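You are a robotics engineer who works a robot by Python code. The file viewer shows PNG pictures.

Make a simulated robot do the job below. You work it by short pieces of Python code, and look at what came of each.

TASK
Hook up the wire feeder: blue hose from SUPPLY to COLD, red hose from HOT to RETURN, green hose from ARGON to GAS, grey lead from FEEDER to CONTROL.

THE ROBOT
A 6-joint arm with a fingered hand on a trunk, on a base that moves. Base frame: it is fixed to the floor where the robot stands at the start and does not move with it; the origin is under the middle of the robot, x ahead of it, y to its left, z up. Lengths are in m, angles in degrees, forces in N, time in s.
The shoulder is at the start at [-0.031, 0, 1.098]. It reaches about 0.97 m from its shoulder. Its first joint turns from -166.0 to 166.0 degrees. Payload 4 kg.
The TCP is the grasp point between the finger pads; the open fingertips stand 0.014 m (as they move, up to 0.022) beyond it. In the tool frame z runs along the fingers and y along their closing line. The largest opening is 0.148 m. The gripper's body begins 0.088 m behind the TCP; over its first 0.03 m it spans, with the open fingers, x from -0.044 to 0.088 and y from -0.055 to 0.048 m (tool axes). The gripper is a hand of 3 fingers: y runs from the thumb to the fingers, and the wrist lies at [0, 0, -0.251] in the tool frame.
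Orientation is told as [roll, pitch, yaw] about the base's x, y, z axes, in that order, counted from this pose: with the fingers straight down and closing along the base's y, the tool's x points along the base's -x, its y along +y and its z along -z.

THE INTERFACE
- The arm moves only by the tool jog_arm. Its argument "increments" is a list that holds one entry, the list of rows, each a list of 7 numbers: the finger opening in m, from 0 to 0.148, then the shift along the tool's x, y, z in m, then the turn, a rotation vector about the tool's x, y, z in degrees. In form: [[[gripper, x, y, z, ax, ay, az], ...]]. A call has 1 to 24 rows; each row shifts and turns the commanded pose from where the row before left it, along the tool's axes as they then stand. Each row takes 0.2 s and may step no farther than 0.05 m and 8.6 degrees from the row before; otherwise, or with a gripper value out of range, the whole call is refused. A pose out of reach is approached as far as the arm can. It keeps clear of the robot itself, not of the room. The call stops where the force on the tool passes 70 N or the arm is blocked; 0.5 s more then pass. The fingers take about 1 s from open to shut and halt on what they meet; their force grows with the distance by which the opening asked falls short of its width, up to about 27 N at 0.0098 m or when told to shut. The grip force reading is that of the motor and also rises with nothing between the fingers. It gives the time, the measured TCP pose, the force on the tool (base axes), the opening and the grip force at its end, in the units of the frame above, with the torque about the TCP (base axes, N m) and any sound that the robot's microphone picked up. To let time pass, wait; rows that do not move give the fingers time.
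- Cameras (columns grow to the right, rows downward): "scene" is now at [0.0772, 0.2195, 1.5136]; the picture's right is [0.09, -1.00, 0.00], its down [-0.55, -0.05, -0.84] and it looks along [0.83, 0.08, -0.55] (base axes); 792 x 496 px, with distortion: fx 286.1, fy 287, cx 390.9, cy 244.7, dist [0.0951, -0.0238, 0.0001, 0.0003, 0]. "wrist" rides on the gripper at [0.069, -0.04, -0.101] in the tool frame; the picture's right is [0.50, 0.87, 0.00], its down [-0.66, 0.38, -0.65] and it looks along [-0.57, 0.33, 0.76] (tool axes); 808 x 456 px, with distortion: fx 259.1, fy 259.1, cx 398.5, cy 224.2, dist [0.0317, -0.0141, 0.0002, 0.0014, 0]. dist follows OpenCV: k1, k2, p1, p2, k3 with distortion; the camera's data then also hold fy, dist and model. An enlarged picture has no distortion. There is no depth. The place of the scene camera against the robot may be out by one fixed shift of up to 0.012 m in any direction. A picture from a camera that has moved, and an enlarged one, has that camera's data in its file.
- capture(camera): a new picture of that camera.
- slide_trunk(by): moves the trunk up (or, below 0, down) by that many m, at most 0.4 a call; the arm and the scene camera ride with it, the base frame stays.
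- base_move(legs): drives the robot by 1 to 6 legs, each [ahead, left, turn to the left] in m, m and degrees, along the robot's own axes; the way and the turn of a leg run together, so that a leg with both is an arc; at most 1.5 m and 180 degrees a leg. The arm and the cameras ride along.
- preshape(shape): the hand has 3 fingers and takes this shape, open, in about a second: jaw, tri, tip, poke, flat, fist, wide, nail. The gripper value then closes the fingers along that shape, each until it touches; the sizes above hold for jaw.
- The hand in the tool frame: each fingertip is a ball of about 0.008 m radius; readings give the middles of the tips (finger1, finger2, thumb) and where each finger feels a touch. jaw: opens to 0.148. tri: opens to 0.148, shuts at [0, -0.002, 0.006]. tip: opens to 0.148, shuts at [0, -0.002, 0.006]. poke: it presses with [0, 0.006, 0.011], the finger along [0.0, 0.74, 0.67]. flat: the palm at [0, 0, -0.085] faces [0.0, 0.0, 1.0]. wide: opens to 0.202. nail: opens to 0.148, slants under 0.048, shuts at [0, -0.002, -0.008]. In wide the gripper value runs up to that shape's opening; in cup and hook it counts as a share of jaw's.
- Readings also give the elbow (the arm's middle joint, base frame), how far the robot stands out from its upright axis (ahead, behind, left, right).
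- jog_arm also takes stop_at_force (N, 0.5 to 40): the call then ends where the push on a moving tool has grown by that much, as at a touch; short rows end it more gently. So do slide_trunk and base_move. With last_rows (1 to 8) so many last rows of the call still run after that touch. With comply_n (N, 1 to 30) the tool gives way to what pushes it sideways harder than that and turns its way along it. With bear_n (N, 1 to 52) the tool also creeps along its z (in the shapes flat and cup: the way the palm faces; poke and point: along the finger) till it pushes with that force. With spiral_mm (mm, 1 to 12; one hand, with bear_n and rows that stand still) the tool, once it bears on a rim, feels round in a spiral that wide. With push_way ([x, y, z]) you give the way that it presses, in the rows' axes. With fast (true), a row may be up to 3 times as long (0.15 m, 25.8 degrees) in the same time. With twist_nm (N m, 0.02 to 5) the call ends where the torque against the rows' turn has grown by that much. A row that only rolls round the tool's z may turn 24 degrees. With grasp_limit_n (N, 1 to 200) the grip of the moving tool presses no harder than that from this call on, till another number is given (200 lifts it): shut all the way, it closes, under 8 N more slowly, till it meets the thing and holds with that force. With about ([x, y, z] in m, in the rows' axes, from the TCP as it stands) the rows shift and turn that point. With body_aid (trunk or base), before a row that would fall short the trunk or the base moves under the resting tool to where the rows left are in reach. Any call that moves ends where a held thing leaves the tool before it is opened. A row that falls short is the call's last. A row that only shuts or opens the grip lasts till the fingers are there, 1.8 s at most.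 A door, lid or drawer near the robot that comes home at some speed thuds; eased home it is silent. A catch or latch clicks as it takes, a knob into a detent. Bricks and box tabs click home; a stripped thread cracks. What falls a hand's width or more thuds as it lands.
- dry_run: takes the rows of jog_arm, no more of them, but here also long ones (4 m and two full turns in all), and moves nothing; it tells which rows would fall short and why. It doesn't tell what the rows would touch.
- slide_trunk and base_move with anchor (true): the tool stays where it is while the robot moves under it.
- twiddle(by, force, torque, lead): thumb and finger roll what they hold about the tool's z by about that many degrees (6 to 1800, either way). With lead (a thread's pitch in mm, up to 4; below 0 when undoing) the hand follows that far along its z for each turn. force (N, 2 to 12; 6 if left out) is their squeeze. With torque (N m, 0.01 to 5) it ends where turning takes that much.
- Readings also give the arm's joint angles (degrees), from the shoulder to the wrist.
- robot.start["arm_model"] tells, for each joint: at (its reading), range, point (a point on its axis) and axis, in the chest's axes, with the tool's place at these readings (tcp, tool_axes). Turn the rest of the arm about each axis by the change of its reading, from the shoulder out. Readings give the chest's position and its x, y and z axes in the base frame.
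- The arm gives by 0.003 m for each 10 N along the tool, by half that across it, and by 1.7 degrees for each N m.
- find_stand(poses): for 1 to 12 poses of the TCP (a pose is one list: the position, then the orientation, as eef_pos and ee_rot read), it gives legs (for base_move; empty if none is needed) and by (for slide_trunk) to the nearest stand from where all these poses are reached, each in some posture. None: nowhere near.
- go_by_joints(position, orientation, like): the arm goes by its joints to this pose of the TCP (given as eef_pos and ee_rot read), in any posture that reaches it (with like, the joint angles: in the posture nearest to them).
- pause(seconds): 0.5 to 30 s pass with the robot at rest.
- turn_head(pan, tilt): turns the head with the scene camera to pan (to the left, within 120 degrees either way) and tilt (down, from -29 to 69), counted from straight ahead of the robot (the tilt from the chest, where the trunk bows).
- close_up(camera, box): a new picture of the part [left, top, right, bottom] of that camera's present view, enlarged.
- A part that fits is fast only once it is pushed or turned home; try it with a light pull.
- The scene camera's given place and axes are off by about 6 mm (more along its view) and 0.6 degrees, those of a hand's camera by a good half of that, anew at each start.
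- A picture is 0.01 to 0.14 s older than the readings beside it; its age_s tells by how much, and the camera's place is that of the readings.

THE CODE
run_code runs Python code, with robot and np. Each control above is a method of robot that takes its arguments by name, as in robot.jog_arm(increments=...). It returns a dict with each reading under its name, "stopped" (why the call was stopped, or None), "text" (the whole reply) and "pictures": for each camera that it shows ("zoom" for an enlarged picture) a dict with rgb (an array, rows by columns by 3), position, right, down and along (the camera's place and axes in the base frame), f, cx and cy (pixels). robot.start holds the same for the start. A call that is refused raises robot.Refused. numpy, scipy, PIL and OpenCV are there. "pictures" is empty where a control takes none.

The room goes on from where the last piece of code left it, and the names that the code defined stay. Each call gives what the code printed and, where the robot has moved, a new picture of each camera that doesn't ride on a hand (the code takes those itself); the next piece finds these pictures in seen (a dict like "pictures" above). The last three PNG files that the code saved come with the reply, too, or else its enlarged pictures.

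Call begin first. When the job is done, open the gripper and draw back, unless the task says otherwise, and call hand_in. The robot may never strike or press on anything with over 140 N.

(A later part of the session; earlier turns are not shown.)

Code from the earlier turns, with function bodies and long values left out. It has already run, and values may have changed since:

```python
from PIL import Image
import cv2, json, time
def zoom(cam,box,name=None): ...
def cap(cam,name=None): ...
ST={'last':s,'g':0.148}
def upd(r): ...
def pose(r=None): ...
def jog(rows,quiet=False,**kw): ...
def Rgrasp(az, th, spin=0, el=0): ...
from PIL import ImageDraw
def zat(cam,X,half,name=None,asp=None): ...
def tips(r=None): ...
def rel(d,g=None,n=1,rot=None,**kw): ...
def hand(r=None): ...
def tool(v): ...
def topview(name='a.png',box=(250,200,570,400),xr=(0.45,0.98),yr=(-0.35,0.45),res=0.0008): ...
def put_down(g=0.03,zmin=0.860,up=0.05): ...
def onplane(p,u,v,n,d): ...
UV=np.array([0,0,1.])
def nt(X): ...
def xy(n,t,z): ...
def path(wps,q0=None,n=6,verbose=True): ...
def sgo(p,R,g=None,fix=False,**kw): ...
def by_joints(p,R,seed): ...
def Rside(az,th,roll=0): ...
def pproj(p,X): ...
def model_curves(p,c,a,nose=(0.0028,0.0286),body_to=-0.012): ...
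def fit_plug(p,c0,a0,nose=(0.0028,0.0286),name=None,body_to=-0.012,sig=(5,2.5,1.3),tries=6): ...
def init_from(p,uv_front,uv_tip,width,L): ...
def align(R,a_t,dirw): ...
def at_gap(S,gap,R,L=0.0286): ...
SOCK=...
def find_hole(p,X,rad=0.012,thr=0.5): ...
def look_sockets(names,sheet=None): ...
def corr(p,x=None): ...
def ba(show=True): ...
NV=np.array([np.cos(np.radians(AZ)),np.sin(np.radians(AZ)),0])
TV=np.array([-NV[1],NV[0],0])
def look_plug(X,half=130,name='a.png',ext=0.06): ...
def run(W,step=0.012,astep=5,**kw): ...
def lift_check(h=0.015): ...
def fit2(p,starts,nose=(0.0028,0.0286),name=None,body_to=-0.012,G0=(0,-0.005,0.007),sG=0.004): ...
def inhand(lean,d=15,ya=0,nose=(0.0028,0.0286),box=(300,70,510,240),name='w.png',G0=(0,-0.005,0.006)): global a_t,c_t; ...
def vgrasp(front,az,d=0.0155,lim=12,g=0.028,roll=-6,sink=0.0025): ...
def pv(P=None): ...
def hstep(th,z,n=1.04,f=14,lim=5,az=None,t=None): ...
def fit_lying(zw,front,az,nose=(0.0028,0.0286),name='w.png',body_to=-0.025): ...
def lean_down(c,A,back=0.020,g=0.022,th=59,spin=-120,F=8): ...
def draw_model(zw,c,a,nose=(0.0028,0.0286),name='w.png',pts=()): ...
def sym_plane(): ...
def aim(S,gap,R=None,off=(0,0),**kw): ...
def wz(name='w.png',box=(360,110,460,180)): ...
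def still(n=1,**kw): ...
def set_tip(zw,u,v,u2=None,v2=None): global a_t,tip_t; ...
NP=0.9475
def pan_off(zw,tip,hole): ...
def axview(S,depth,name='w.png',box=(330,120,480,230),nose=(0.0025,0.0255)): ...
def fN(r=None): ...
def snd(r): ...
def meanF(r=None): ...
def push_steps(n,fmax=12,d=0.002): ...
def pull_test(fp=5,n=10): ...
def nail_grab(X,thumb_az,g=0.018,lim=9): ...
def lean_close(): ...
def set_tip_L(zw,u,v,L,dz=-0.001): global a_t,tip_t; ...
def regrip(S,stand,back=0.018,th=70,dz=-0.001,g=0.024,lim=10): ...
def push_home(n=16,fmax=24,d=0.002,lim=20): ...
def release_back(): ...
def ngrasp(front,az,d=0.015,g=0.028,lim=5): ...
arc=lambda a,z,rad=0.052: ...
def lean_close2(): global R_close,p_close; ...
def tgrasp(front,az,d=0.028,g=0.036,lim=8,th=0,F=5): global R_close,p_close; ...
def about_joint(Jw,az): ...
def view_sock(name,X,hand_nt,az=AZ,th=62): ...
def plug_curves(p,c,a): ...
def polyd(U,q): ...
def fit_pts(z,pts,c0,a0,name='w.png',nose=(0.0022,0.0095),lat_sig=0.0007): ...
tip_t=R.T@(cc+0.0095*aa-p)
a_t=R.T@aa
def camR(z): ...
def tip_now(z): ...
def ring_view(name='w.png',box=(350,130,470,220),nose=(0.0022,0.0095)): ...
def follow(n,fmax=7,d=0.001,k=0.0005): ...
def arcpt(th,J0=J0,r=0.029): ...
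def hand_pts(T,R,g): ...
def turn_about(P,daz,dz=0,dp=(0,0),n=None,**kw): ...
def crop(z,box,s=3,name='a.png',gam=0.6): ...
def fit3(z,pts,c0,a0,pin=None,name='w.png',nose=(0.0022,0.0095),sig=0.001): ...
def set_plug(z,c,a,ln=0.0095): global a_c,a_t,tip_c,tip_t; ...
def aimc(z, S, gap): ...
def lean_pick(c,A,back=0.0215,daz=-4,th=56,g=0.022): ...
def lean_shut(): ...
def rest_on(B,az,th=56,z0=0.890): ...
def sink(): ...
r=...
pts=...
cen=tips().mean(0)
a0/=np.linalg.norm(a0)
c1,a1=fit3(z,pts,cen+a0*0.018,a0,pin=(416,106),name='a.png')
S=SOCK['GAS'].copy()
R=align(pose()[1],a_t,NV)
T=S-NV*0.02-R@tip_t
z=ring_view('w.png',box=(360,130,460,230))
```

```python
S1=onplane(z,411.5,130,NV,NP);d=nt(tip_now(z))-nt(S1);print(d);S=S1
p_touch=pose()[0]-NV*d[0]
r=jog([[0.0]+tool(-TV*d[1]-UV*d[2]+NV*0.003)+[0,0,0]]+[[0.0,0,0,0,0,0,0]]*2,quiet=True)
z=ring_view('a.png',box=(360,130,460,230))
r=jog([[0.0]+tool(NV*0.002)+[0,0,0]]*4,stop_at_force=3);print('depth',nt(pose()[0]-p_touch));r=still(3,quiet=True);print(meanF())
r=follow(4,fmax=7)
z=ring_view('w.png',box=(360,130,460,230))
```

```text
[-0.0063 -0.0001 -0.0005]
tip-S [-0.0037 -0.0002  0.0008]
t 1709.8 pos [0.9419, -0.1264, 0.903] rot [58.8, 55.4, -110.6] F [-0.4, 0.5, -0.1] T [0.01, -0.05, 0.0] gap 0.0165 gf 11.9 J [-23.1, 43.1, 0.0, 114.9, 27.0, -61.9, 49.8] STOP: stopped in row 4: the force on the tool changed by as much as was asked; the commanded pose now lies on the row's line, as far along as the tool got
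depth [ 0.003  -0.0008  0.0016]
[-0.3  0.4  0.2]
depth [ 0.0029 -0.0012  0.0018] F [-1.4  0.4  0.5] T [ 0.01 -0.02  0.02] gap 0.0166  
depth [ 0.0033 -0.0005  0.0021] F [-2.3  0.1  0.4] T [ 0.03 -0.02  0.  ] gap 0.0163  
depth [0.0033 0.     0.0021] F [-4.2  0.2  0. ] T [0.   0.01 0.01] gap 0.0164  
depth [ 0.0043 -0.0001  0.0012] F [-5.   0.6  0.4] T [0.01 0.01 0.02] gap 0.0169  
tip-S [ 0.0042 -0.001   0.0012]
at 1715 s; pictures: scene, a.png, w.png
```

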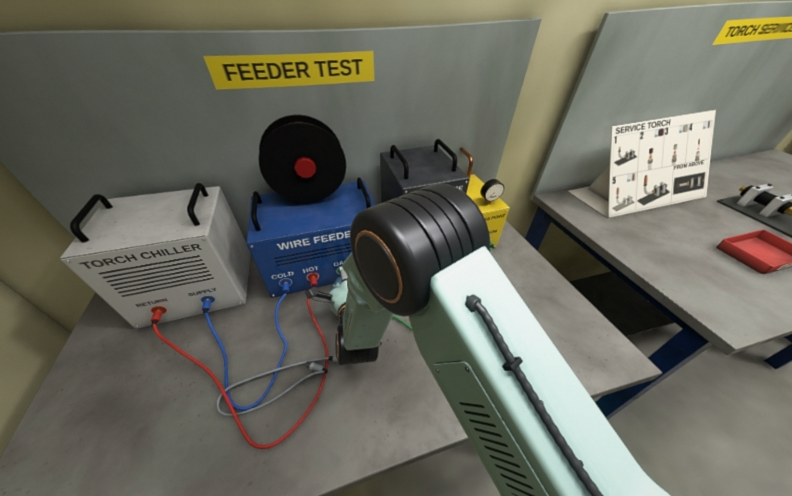

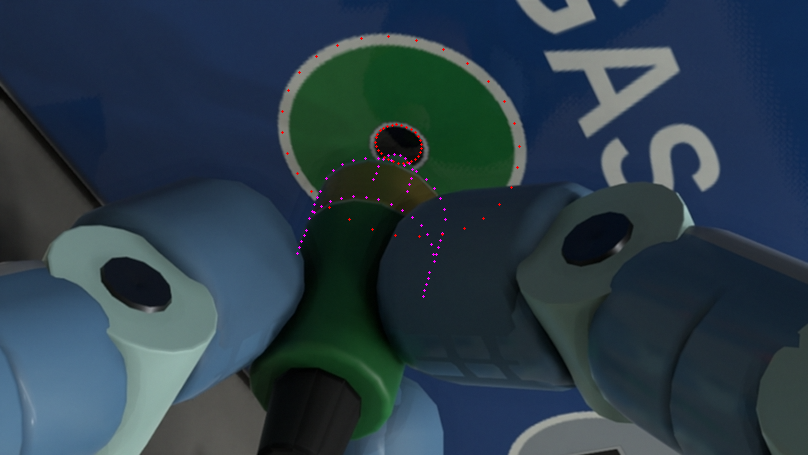

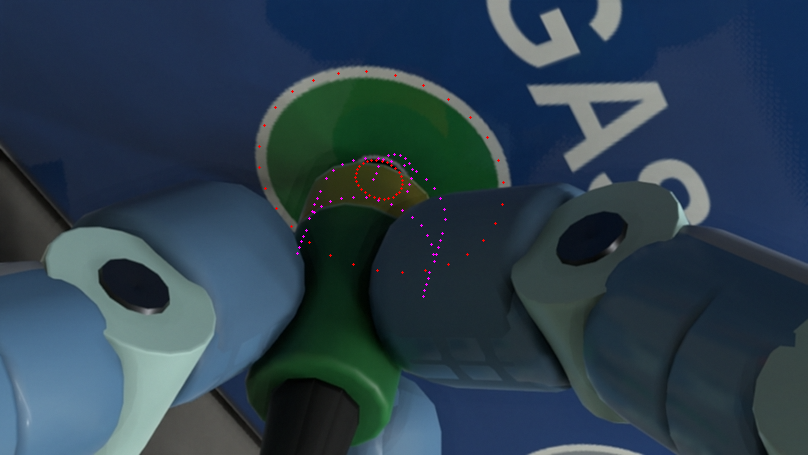

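```python
ok=push_home(n=14,fmax=22,d=0.0015,lim=18);print(ok);hand()
z=ring_view('w.png',box=(360,130,460,230))
```

```text
depth [0.0047 0.0004 0.0012] F [-5.5  0.1  2. ] gap 0.0173  
depth [0.0061 0.0007 0.0025] F [-8.3  0.1  1.8] gap 0.0173  
depth [0.0064 0.0008 0.0008] F [-10.7   0.2   2.1] gap 0.0174  
depth [0.0067 0.0008 0.0013] F [-11.4  -0.1   0.8] gap 0.0174  
depth [0.0093 0.0005 0.0032] F [-10.3   0.1  -0.7] gap 0.0175  
depth [ 0.0103 -0.0005  0.0039] F [-10.    0.2  -0.2] gap 0.0174  ['heard: snap']
depth [0.0124 0.0012 0.0022] F [-12.8   0.8  -0.3] gap 0.0175  
depth [0.0125 0.0012 0.0022] F [-13.7   1.    0.2] gap 0.0175  
depth [0.0121 0.0005 0.0021] F [-17.6   0.9  -1.2] gap 0.0177  
True
tips [[0.0098, 0.0047, 0.0026], [-0.011, 0.0061, 0.0051], [0.0002, -0.0148, 0.0048]] touch ['touch: [[0.0059, 0.0018, 0.0055], [-0.0065, 0.0028, 0.0036], [0.0006, -0.0096, 0.0038]]']
tip-S [0.0091 0.0008 0.0025]
at 1728 s; pictures: scene, w.png
```

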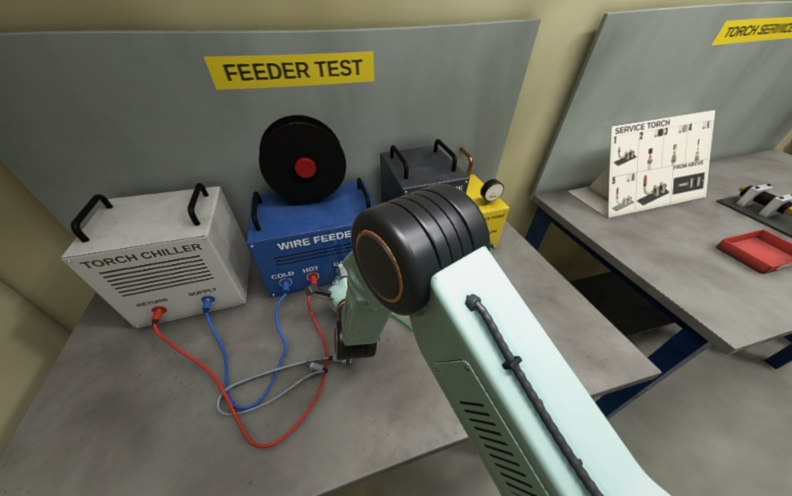

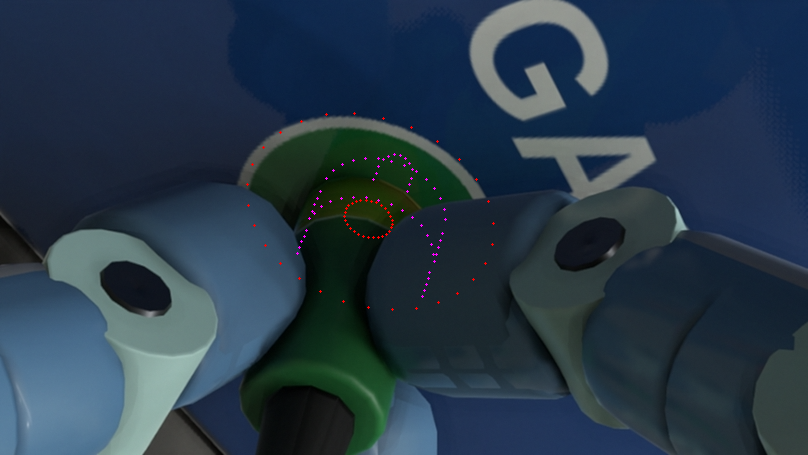

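```python
def finish():
    r=pull_test(3.0,n=12)
    r=push_steps(5,fmax=7,d=0.002)
    r=jog([[0.0]+tool(-NV*0.0015)+[0,0,0]]*2,quiet=True)
    r=jog([[0.026,0,0,0,0,0,0]]*4,quiet=True);snd(r)
    r=rel(-NV*0.012+UV*0.003,0.028,n=4,stop_at_force=6,quiet=True);snd(r)
    r=rel(-NV*0.025+UV*0.04,0.036,n=6,stop_at_force=6);snd(r)
finish()
z=corr(zat('wrist',S,110,'w.png'))
```

```text
depth [0.0119 0.0005 0.0018] F [-12.2   0.6  -0.1] gap 0.0176 None []
depth [0.0117 0.0006 0.0018] F [-9.7  0.4 -0.8] gap 0.0176 None []
depth [0.0115 0.0004 0.0017] F [-9.   1.7 -0.4] gap 0.0173 None []
depth [0.0115 0.0007 0.003 ] F [-5.1  0.4 -0.2] gap 0.0174 None []
depth [0.0112 0.0006 0.0029] F [-1.6  0.5  0. ] gap 0.0173 None []
depth [0.0109 0.0004 0.0029] F [ 0.1 -0.1 -0.8] gap 0.0172 None []
depth [ 0.0112 -0.0002  0.0029] F [ 1.4  0.1 -1.3] gap 0.0162 None []
depth [ 0.0108 -0.0003  0.0027] F [ 4.3  0.4 -1.3] gap 0.0154 None []
depth [ 0.0109 -0.0001  0.0026] F [ 2.3 -0.6 -0.1] gap 0.0154 17.3 None []
depth [ 0.0113 -0.0003  0.0028] F [-1.9  0.3  0.7] gap 0.0162 12.6 None []
depth [ 0.0117 -0.      0.0033] F [-4.6  1.2 -0.4] gap 0.0166 18.4 None []
depth [0.012  0.     0.0034] F [-8.7  0.5  0.5] gap 0.0167 17.2 None []
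  >> ['mean force: [-0.97, 0.17, 0.06]']
t 1744.3 pos [0.9156, -0.1292, 0.9458] rot [58.3, 55.5, -111.4] F [0.3, 0.4, -0.2] T [0.0, -0.03, 0.0] gap 0.0348 gf 0.0 J [-25.1, 35.3, 0.0, 121.4, 29.9, -60.8, 48.3]
at 1744 s; pictures: scene, w.png
```

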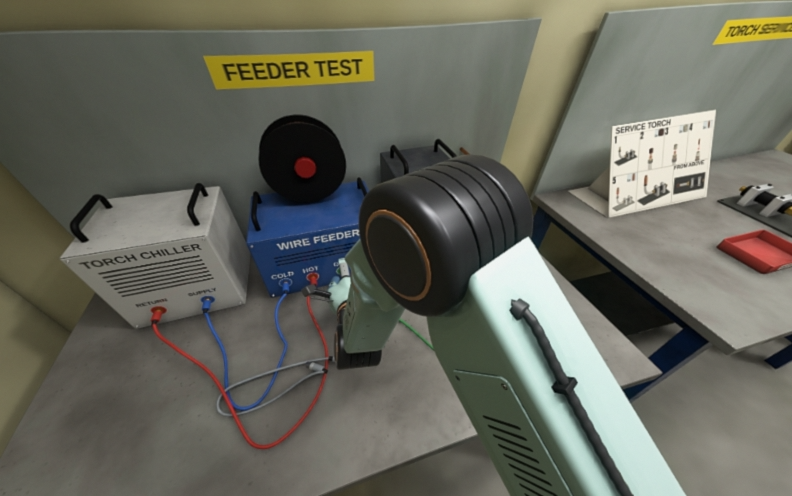

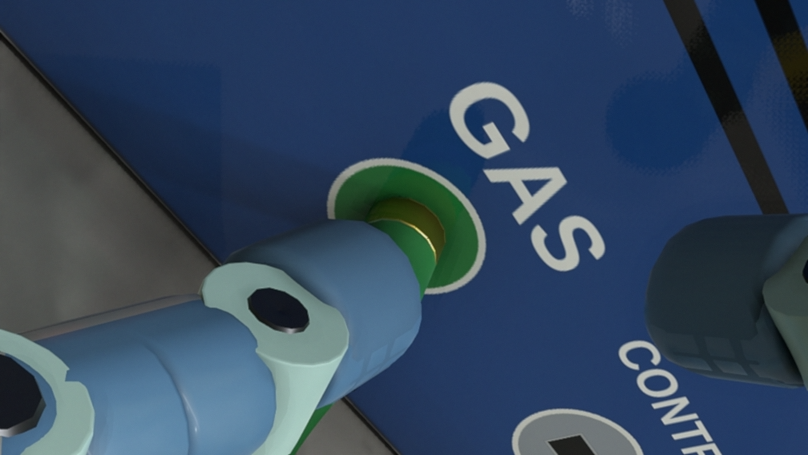

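```python
def face_view(z,Sx,ext=0.022,res=0.00007,name='a.png'):
    s=np.arange(-ext,ext,res);U,V=np.meshgrid(-s,-s)
    P=Sx+U.ravel()[:,None]*TV+V.ravel()[:,None]*UV;u=pproj(z,P)
    im=Image.fromarray(cv2.remap(z['rgb'],u[:,0].reshape(U.shape).astype('f4'),u[:,1].reshape(U.shape).astype('f4'),cv2.INTER_CUBIC));dr=ImageDraw.Draw(im,'RGBA')
    for k in np.arange(-0.02,0.0201,0.005):
        i=(k+ext)/res;dr.line([(i,0),(i,im.height)],fill=(255,255,0,50));dr.line([(0,i),(im.width,i)],fill=(255,255,0,50));dr.text((i,2),'%.0f'%(-k*1000),fill=(255,255,0,255));dr.text((2,i),'%.0f'%(-k*1000),fill=(255,255,0,255))
    im.save(name)
sgo(xy(0.86,-0.37,0.94),Rgrasp(8,68,-120),0.09)
z=corr(zat('wrist',SOCK['CONTROL'],70));face_view(z,SOCK['CONTROL'],name='a.png')
sgo(xy(0.86,-0.56,0.94),Rgrasp(8,68,-120),0.09)
z=corr(zat('wrist',SOCK['FEEDER'],70));face_view(z,SOCK['FEEDER'],name='b.png')
sgo(xy(0.85,-0.66,1.03),Rgrasp(15,55,-120),0.04)
pz=topview('w.png',box=(170,230,630,470),xr=(0.5,1.05),yr=(-0.7,0.25),res=0.0009)
```

```text
t 1745.4 pos [0.9033, -0.2448, 0.9396] rot [51.0, 53.4, -115.1] F [-1.3, -0.1, -0.5] T [0.01, 0.0, 0.01] gap 0.0893 gf 0.1 J [-8.7, 29.6, 0.0, 132.1, 8.6, -58.7, 57.1]  
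t 1746.9 pos [0.9312, -0.4335, 0.9422] rot [51.1, 53.5, -114.8] F [-0.5, 0.4, 0.1] T [-0.01, 0.01, 0.0] gap 0.0896 gf 0.0 J [20.5, 31.0, 0.0, 127.1, -25.7, -56.9, 69.4]  
t 1748.1 pos [0.9328, -0.5353, 1.0281] rot [35.6, 45.2, -120.0] F [0.2, -0.6, 0.1] T [0.0, 0.01, 0.0] gap 0.0411 gf 7.5 J [35.7, 20.4, 0.0, 112.1, -79.0, -38.6, 112.3]
at 1748 s; pictures: scene, a.png, b.png, w.png
```

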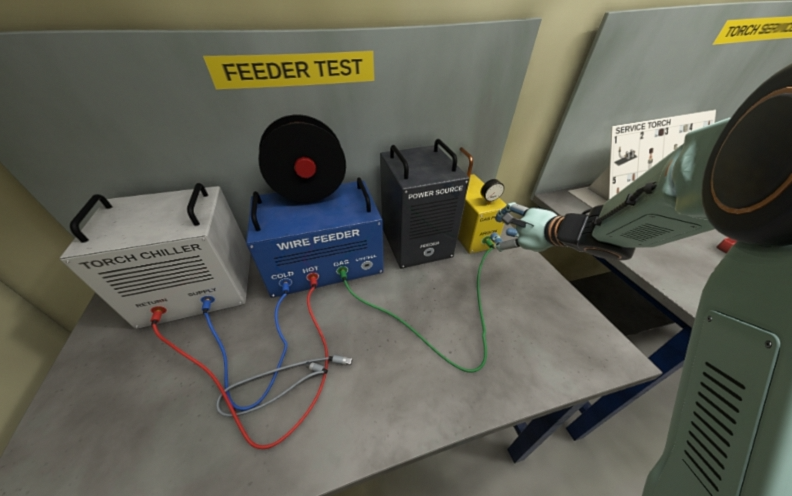

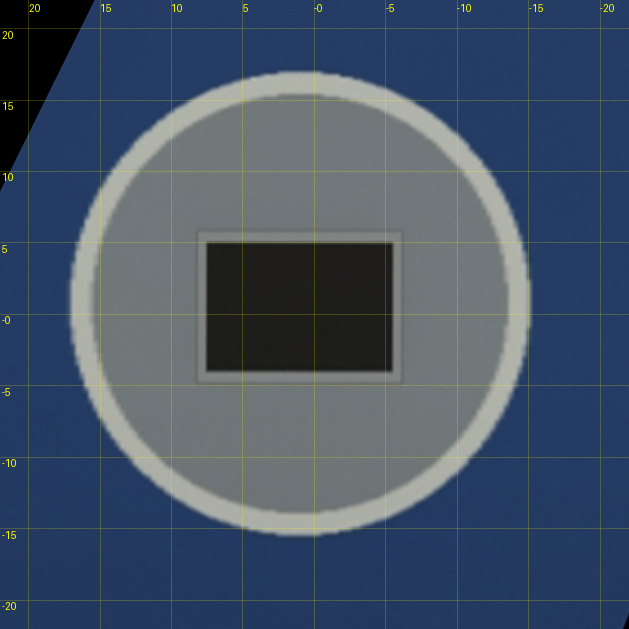

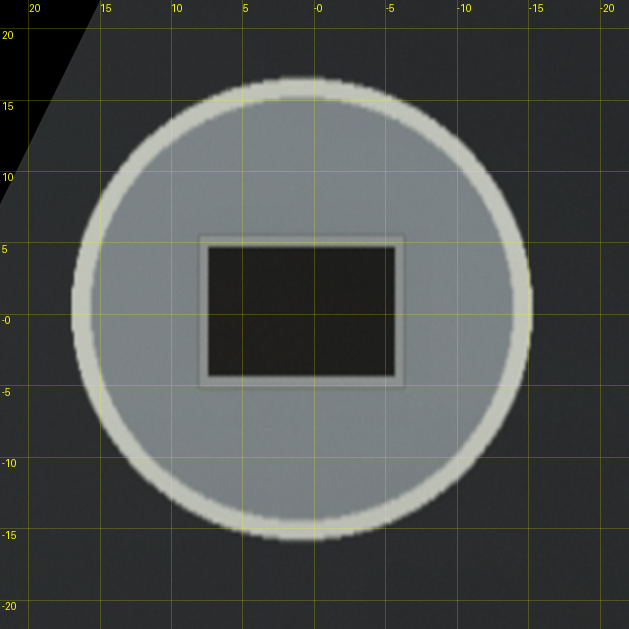

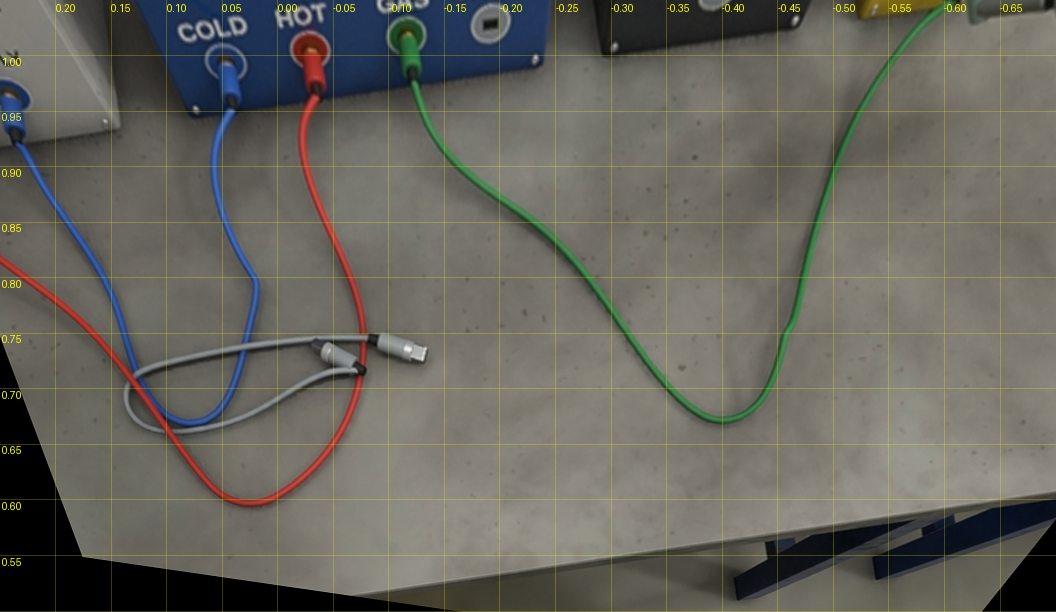

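```python
SOCK['CONTROL']=SOCK['CONTROL']+TV*0.001+UV*0.0005;SOCK['FEEDER']=SOCK['FEEDER']+TV*0.0009+UV*0.0002
z=zoom('scene',(205,340,365,440),'a.png')
z=zoom('scene',(210,365,290,425),'b.png')
```

```text
at 1748 s; pictures: a.png, b.png
```

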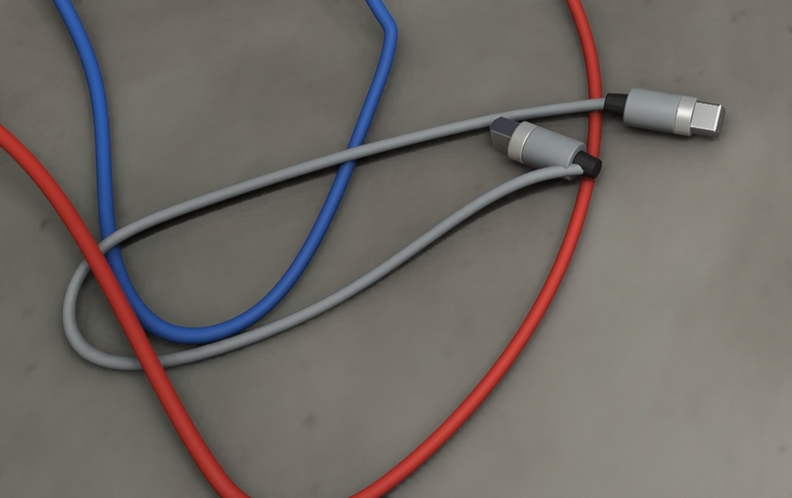

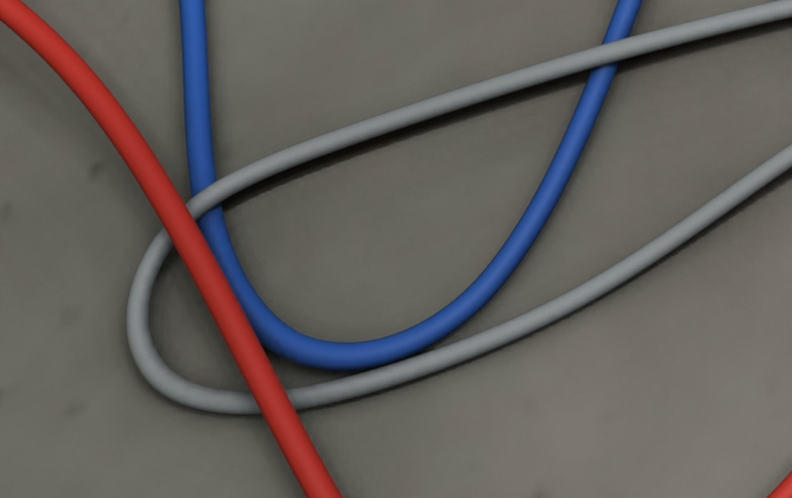

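```python
sgo([0.80,-0.35,1.03],Rgrasp(15,55,-120),0.04)
r=upd(robot.preshape(shape='nail'));ST['g']=0.148
r=jog([[0.06,0,0,0,0,0,0]]*4,quiet=True)
by_joints([0.77,-0.18,1.0],Rside(79,0,0),[-15,15,0,100,0,50,40])
sgo([0.745,-0.12,0.915],Rside(79,0,0),0.07)
zw=look_plug([0.74,-0.105],half=110,ext=0.05)
```

```text
t 1749.8 pos [0.8003, -0.3469, 1.0304] rot [35.4, 45.0, -120.0] F [0.1, -0.1, 0.4] T [-0.02, -0.01, 0.02] gap 0.0397 gf 0.0 J [13.0, -1.6, 0.0, 145.7, -36.8, -31.5, 81.7]  
target q [-18.  15.   0. 104.  -3.  53.  37.] 0.0
clear 0.159
t 1755.8 pos [0.769, -0.1805, 1.001] rot [0.0, 0.0, -100.9] F [0.8, 0.1, 0.2] T [-0.02, -0.01, -0.03] gap 0.0599 gf 0.1 J [-18.0, 14.7, 0.0, 103.6, -3.4, 53.4, 37.5]  
t 1756.9 pos [0.7456, -0.1176, 0.9147] rot [0.1, -0.1, -101.0] F [0.0, 0.8, -0.1] T [0.0, -0.01, 0.02] gap 0.0703 gf 0.1 J [-25.5, 23.7, 0.0, 106.4, -5.7, 42.1, 47.4]
at 1757 s; pictures: scene, w.png, a.png
```

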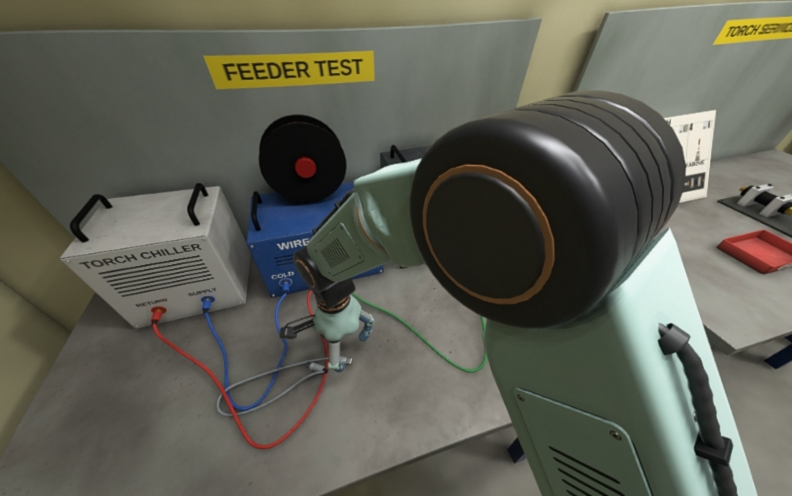

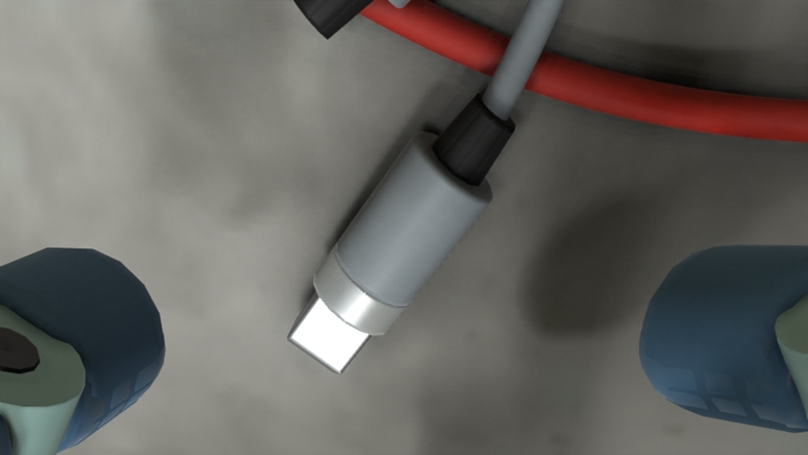

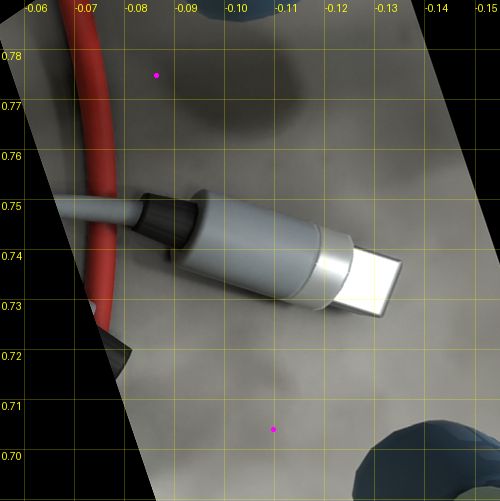

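```python
C=np.array([0.7398,-0.1058,0]);a=np.array([np.cos(np.radians(73)),np.sin(np.radians(73)),0])
r=ngrasp(C+0.015*a,73,d=0.015,g=0.027,lim=5)
r=still(2,grasp_limit_n=7,quiet=True);hand()
z=corr(zoom('wrist',(280,80,520,290),'a.png'))
if '-,' not in r['text'].split('touch:')[1].split('\n')[0]:
    run([([0.745,-0.15,0.885],Rside(80,0,0)),([0.75,-0.21,0.89],Rside(85,0,0))],step=0.008,astep=4,stop_at_force=5);hand()
z=corr(cap('wrist','w.png'))
```

```text
t 1758.6 pos [0.7457, -0.106, 0.872] rot [0.2, 0.3, -106.9] F [-0.3, -0.2, 0.2] T [0.0, -0.03, -0.01] gap 0.0257 gf 0.0 J [-26.2, 28.7, 0.0, 106.3, -6.4, 36.7, 54.7]  
t 1761.0 pos [0.7438, -0.1081, 0.8497] rot [-0.1, 0.0, -107.4] F [-0.1, -0.5, 0.9] T [0.0, -0.01, 0.0] gap 0.0264 gf 0.0 J [-26.0, 31.3, 0.0, 106.2, -6.8, 34.7, 55.3] STOP: stopped in row 10: the force on the tool changed by as much as was asked; the commanded pose now lies on the row's line, as far along as the tool got
[[ 0.7587 -0.0946  0.8583]
 [ 0.7486 -0.1282  0.8579]
 [ 0.7224 -0.1018  0.8574]]
t 1762.8 pos [0.7443, -0.1068, 0.8492] rot [-0.1, 0.0, -107.4] F [0.2, 0.1, 2.6] T [0.0, 0.06, -0.03] gap 0.0211 gf 4.7 J [-26.1, 31.5, 0.0, 106.1, -6.7, 34.7, 55.3]  
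tips [[0.0142, 0.0078, -0.0084], [-0.014, 0.0097, -0.0092], [0.0001, -0.0178, -0.0091]] touch ['touch: [[0.013, 0.0026, -0.0097], [-0.0118, 0.0045, -0.0092], [-0.0003, -0.0139, -0.007]]']
[[ 0.756  -0.0956  0.8576]
 [ 0.7494 -0.1231  0.8584]
 [ 0.7274 -0.1014  0.8583]]
t 1763.9 pos [0.7442, -0.1075, 0.8645] rot [0.0, 0.1, -107.4] F [-0.6, -0.6, -0.3] T [0.02, 0.0, 0.03] gap 0.0199 gf 4.4 J [-26.2, 29.6, 0.0, 106.3, -6.5, 36.2, 55.2]  
tips [[0.0142, 0.0078, -0.0084], [-0.0151, 0.0084, -0.0074], [-0.0003, -0.0197, -0.0084]] touch ['touch: [[0.0128, 0.002, -0.0104], [-0.0122, 0.0035, -0.0079], [0.0001, -0.0133, -0.0091]]']
tips [[0.0128, 0.0077, -0.0089], [-0.0145, 0.0078, -0.0095], [-0.0003, -0.0197, -0.0084]] touch ['touch: [[0.013, 0.002, -0.0097], [-0.0126, 0.0035, -0.0098], [0.0001, -0.0135, -0.0091]]']
t 1769.6 pos [0.75, -0.2099, 0.8889] rot [0.0, 0.1, -95.1] F [0.4, 0.3, -0.6] T [0.02, 0.0, -0.02] gap 0.019 gf 7.2 J [-14.9, 21.8, 0.0, 114.6, -3.9, 35.0, 29.6]  
tips [[0.0143, 0.0068, -0.0088], [-0.014, 0.008, -0.0102], [-0.0003, -0.0197, -0.0084]] touch ['touch: [[0.0128, 0.0019, -0.0098], [-0.0106, 0.0036, -0.0092], [0.0003, -0.012, -0.0091]]']
at 1770 s; pictures: scene, a.png, w.png
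```

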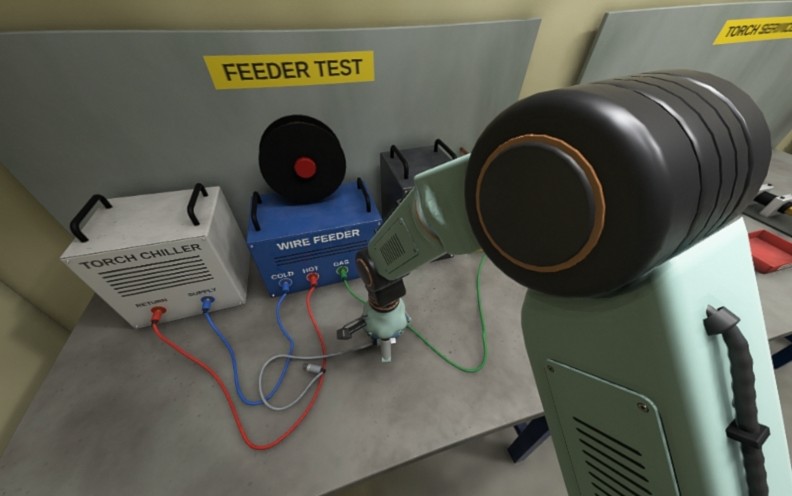

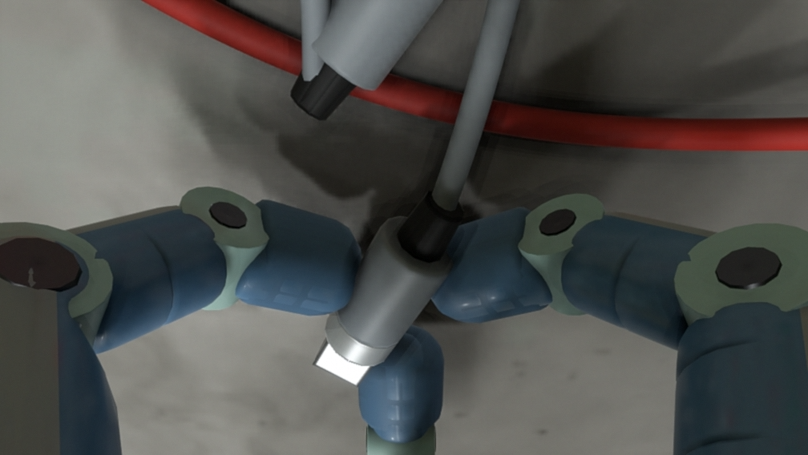

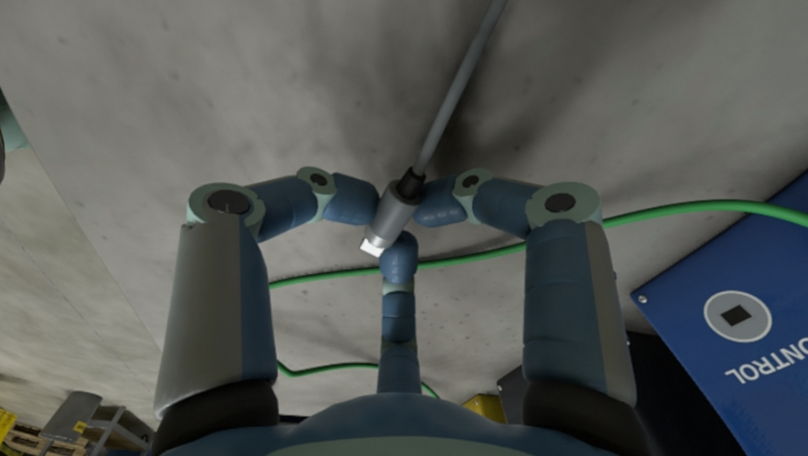

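```python
run([([0.745,-0.30,0.892],Rside(88,0,0)),([0.745,-0.38,0.892],Rside(90,0,0))],step=0.008,astep=4,stop_at_force=5);hand()
z=corr(cap('wrist','w.png'))
```

```text
t 1777.6 pos [0.7424, -0.3802, 0.8932] rot [0.0, 0.0, -90.0] F [-0.3, 1.0, 0.1] T [0.01, 0.0, 0.0] gap 0.0198 gf 7.5 J [8.0, 17.4, 0.0, 121.9, 2.4, 31.9, -3.2]  
tips [[0.0143, 0.0071, -0.0095], [-0.014, 0.008, -0.0102], [-0.0003, -0.0176, -0.0088]] touch ['touch: [[0.0138, 0.0022, -0.0102], [-0.0113, 0.0041, -0.0091], [-0.0006, -0.0136, -0.0095]]']
at 1778 s; pictures: scene, w.png
```

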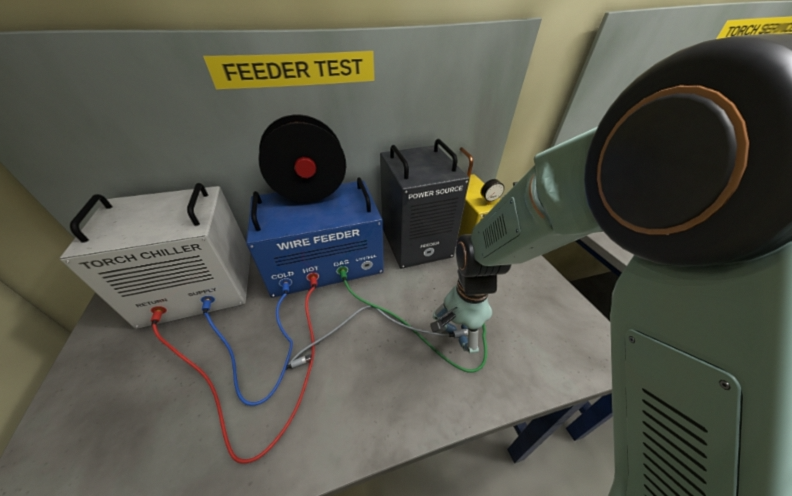

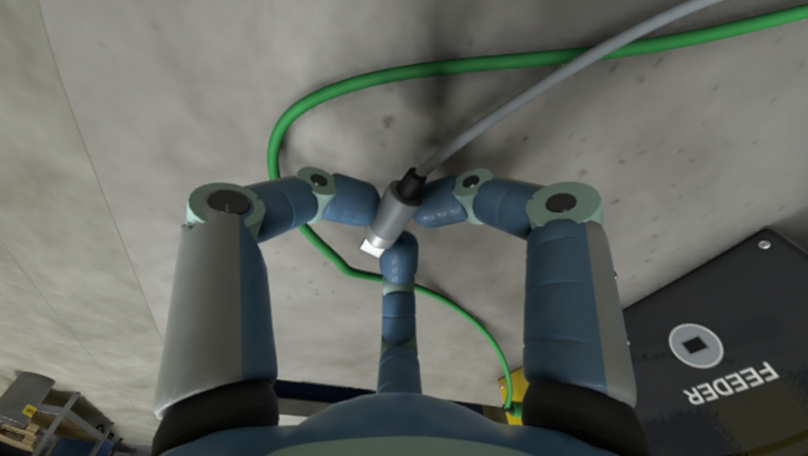

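```python
z=zoom('scene',(260,280,420,390),'a.png')
run([([0.745,-0.46,0.895],Rside(90,0,0)),([0.745,-0.52,0.895],Rside(90,0,0))],step=0.008,astep=4,stop_at_force=4);hand()
z=zoom('scene',(260,280,460,400),'b.png')
```

```text
t 1784.3 pos [0.7447, -0.5204, 0.8947] rot [0.0, 0.0, -90.0] F [-1.0, -0.6, -0.8] T [-0.01, 0.02, 0.0] gap 0.0198 gf 7.0 J [27.0, 20.8, 0.0, 116.4, 7.0, 35.0, -25.8]  
tips [[0.0145, 0.0074, -0.0088], [-0.014, 0.008, -0.0102], [-0.0003, -0.0176, -0.0088]] touch ['touch: [[0.0126, 0.0019, -0.0104], [-0.0112, 0.0042, -0.0086], [-0.001, -0.0127, -0.0095]]']
at 1785 s; pictures: scene, a.png, b.png
```

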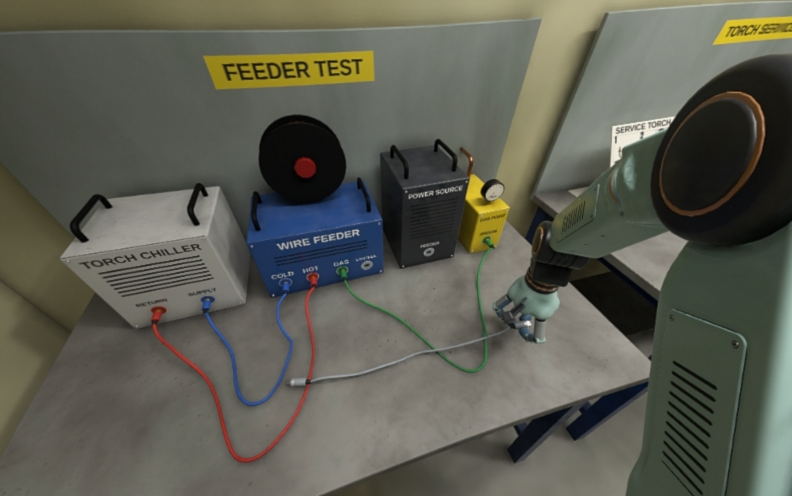

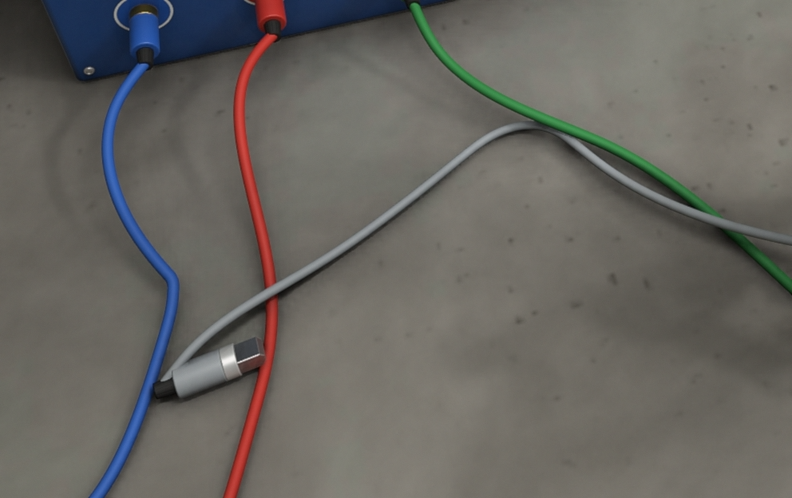

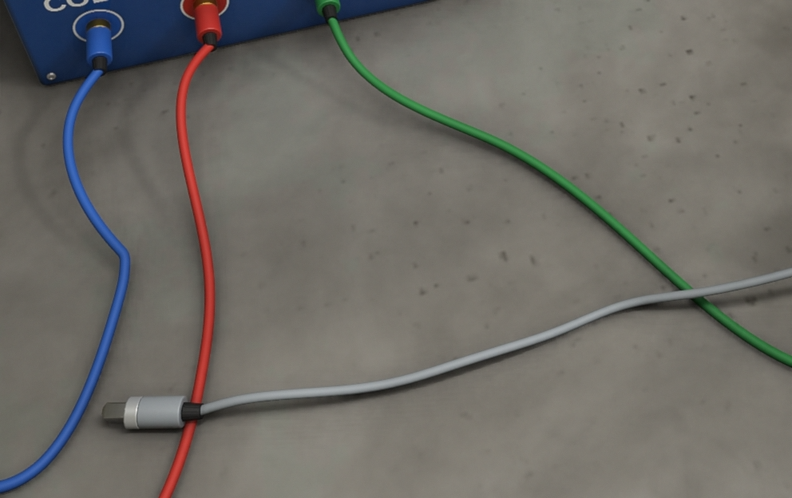

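```python
run([([0.745,-0.58,0.895],Rside(90,0,0)),([0.745,-0.65,0.895],Rside(90,0,0))],step=0.008,astep=4,stop_at_force=4);hand()
z=zoom('scene',(260,280,460,410),'b.png')
```

```text
t 1790.9 pos [0.7459, -0.6488, 0.8966] rot [0.0, 0.0, -90.0] F [0.4, 0.0, 0.3] T [0.0, 0.02, -0.03] gap 0.0196 gf 6.8 J [41.2, 28.1, 0.0, 104.3, 8.9, 41.2, -40.9]  
tips [[0.0145, 0.0074, -0.0088], [-0.014, 0.008, -0.0102], [0.0001, -0.0179, -0.009]] touch ['touch: [[0.0126, 0.0021, -0.0098], [-0.0101, 0.0033, -0.0083], [0.0006, -0.0133, -0.0089]]']
at 1791 s; pictures: scene, b.png
```

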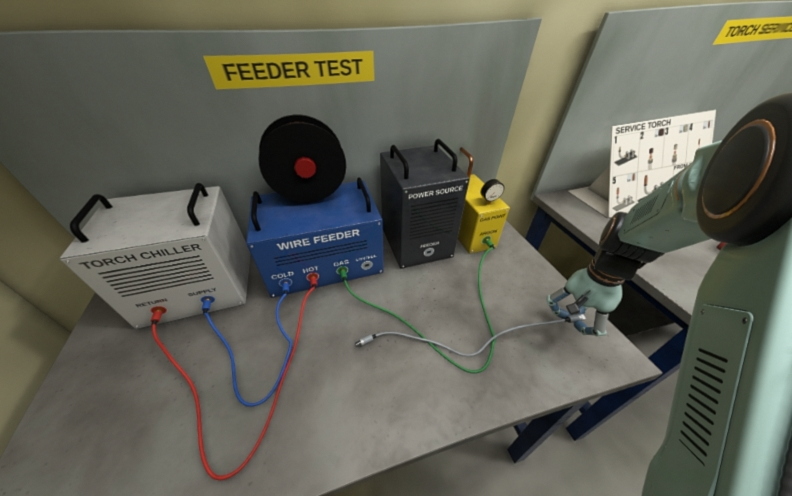

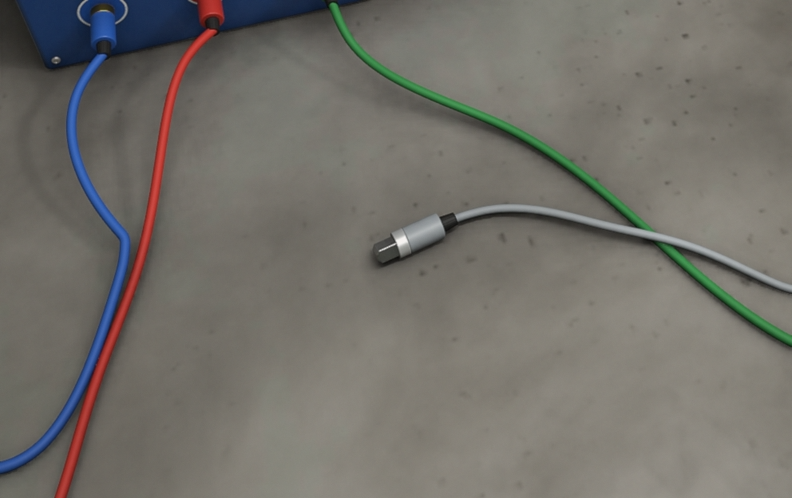

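```python
run([([0.78,-0.645,0.885],Rside(115,0,0)),([0.83,-0.625,0.875],Rside(140,0,0)),([0.855,-0.615,0.870],Rside(150,0,0))],step=0.008,astep=4);hand()
z=corr(zoom('wrist',(280,80,520,290),'b.png'))
put_down(0.036,0.845,0.05)
r=jog([[0.07,0,0,0,0,0,0]]*2,quiet=True)
zw=look_plug([0.85,-0.61],half=150,ext=0.08)
```

```text
t 1796.3 pos [0.8534, -0.6171, 0.8712] rot [0.1, -0.1, -30.0] F [-1.2, 0.1, -0.3] T [0.0, 0.01, -0.01] gap 0.0196 gf 6.8 J [32.1, 38.9, 0.0, 86.1, 6.5, 47.5, -89.4]  
tips [[0.0145, 0.0074, -0.0088], [-0.014, 0.008, -0.0102], [0.0001, -0.0179, -0.009]] touch ['touch: [[0.0132, 0.002, -0.0107], [-0.0103, 0.0033, -0.0088], [-0.0007, -0.0134, -0.0085]]']
t 1798.3 pos [0.8536, -0.6169, 0.8491] rot [0.1, -0.2, -30.1] F [0.1, 0.1, 1.8] T [0.03, 0.02, 0.01] gap 0.0202 gf 7.8 J [32.0, 41.1, 0.0, 86.2, 6.8, 45.1, -89.6] STOP: stopped in row 7: the force on the tool changed by as much as was asked; the commanded pose now lies on the row's line, as far along as the tool got
t 1801.9 pos [0.8548, -0.6167, 0.8994] rot [0.1, -0.3, -30.2] F [0.0, -0.4, -0.2] T [0.03, 0.0, -0.01] gap 0.0356 gf 0.0 J [32.4, 36.5, 0.0, 85.5, 6.3, 50.3, -89.2]
at 1803 s; pictures: scene, b.png, w.png, a.png
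```

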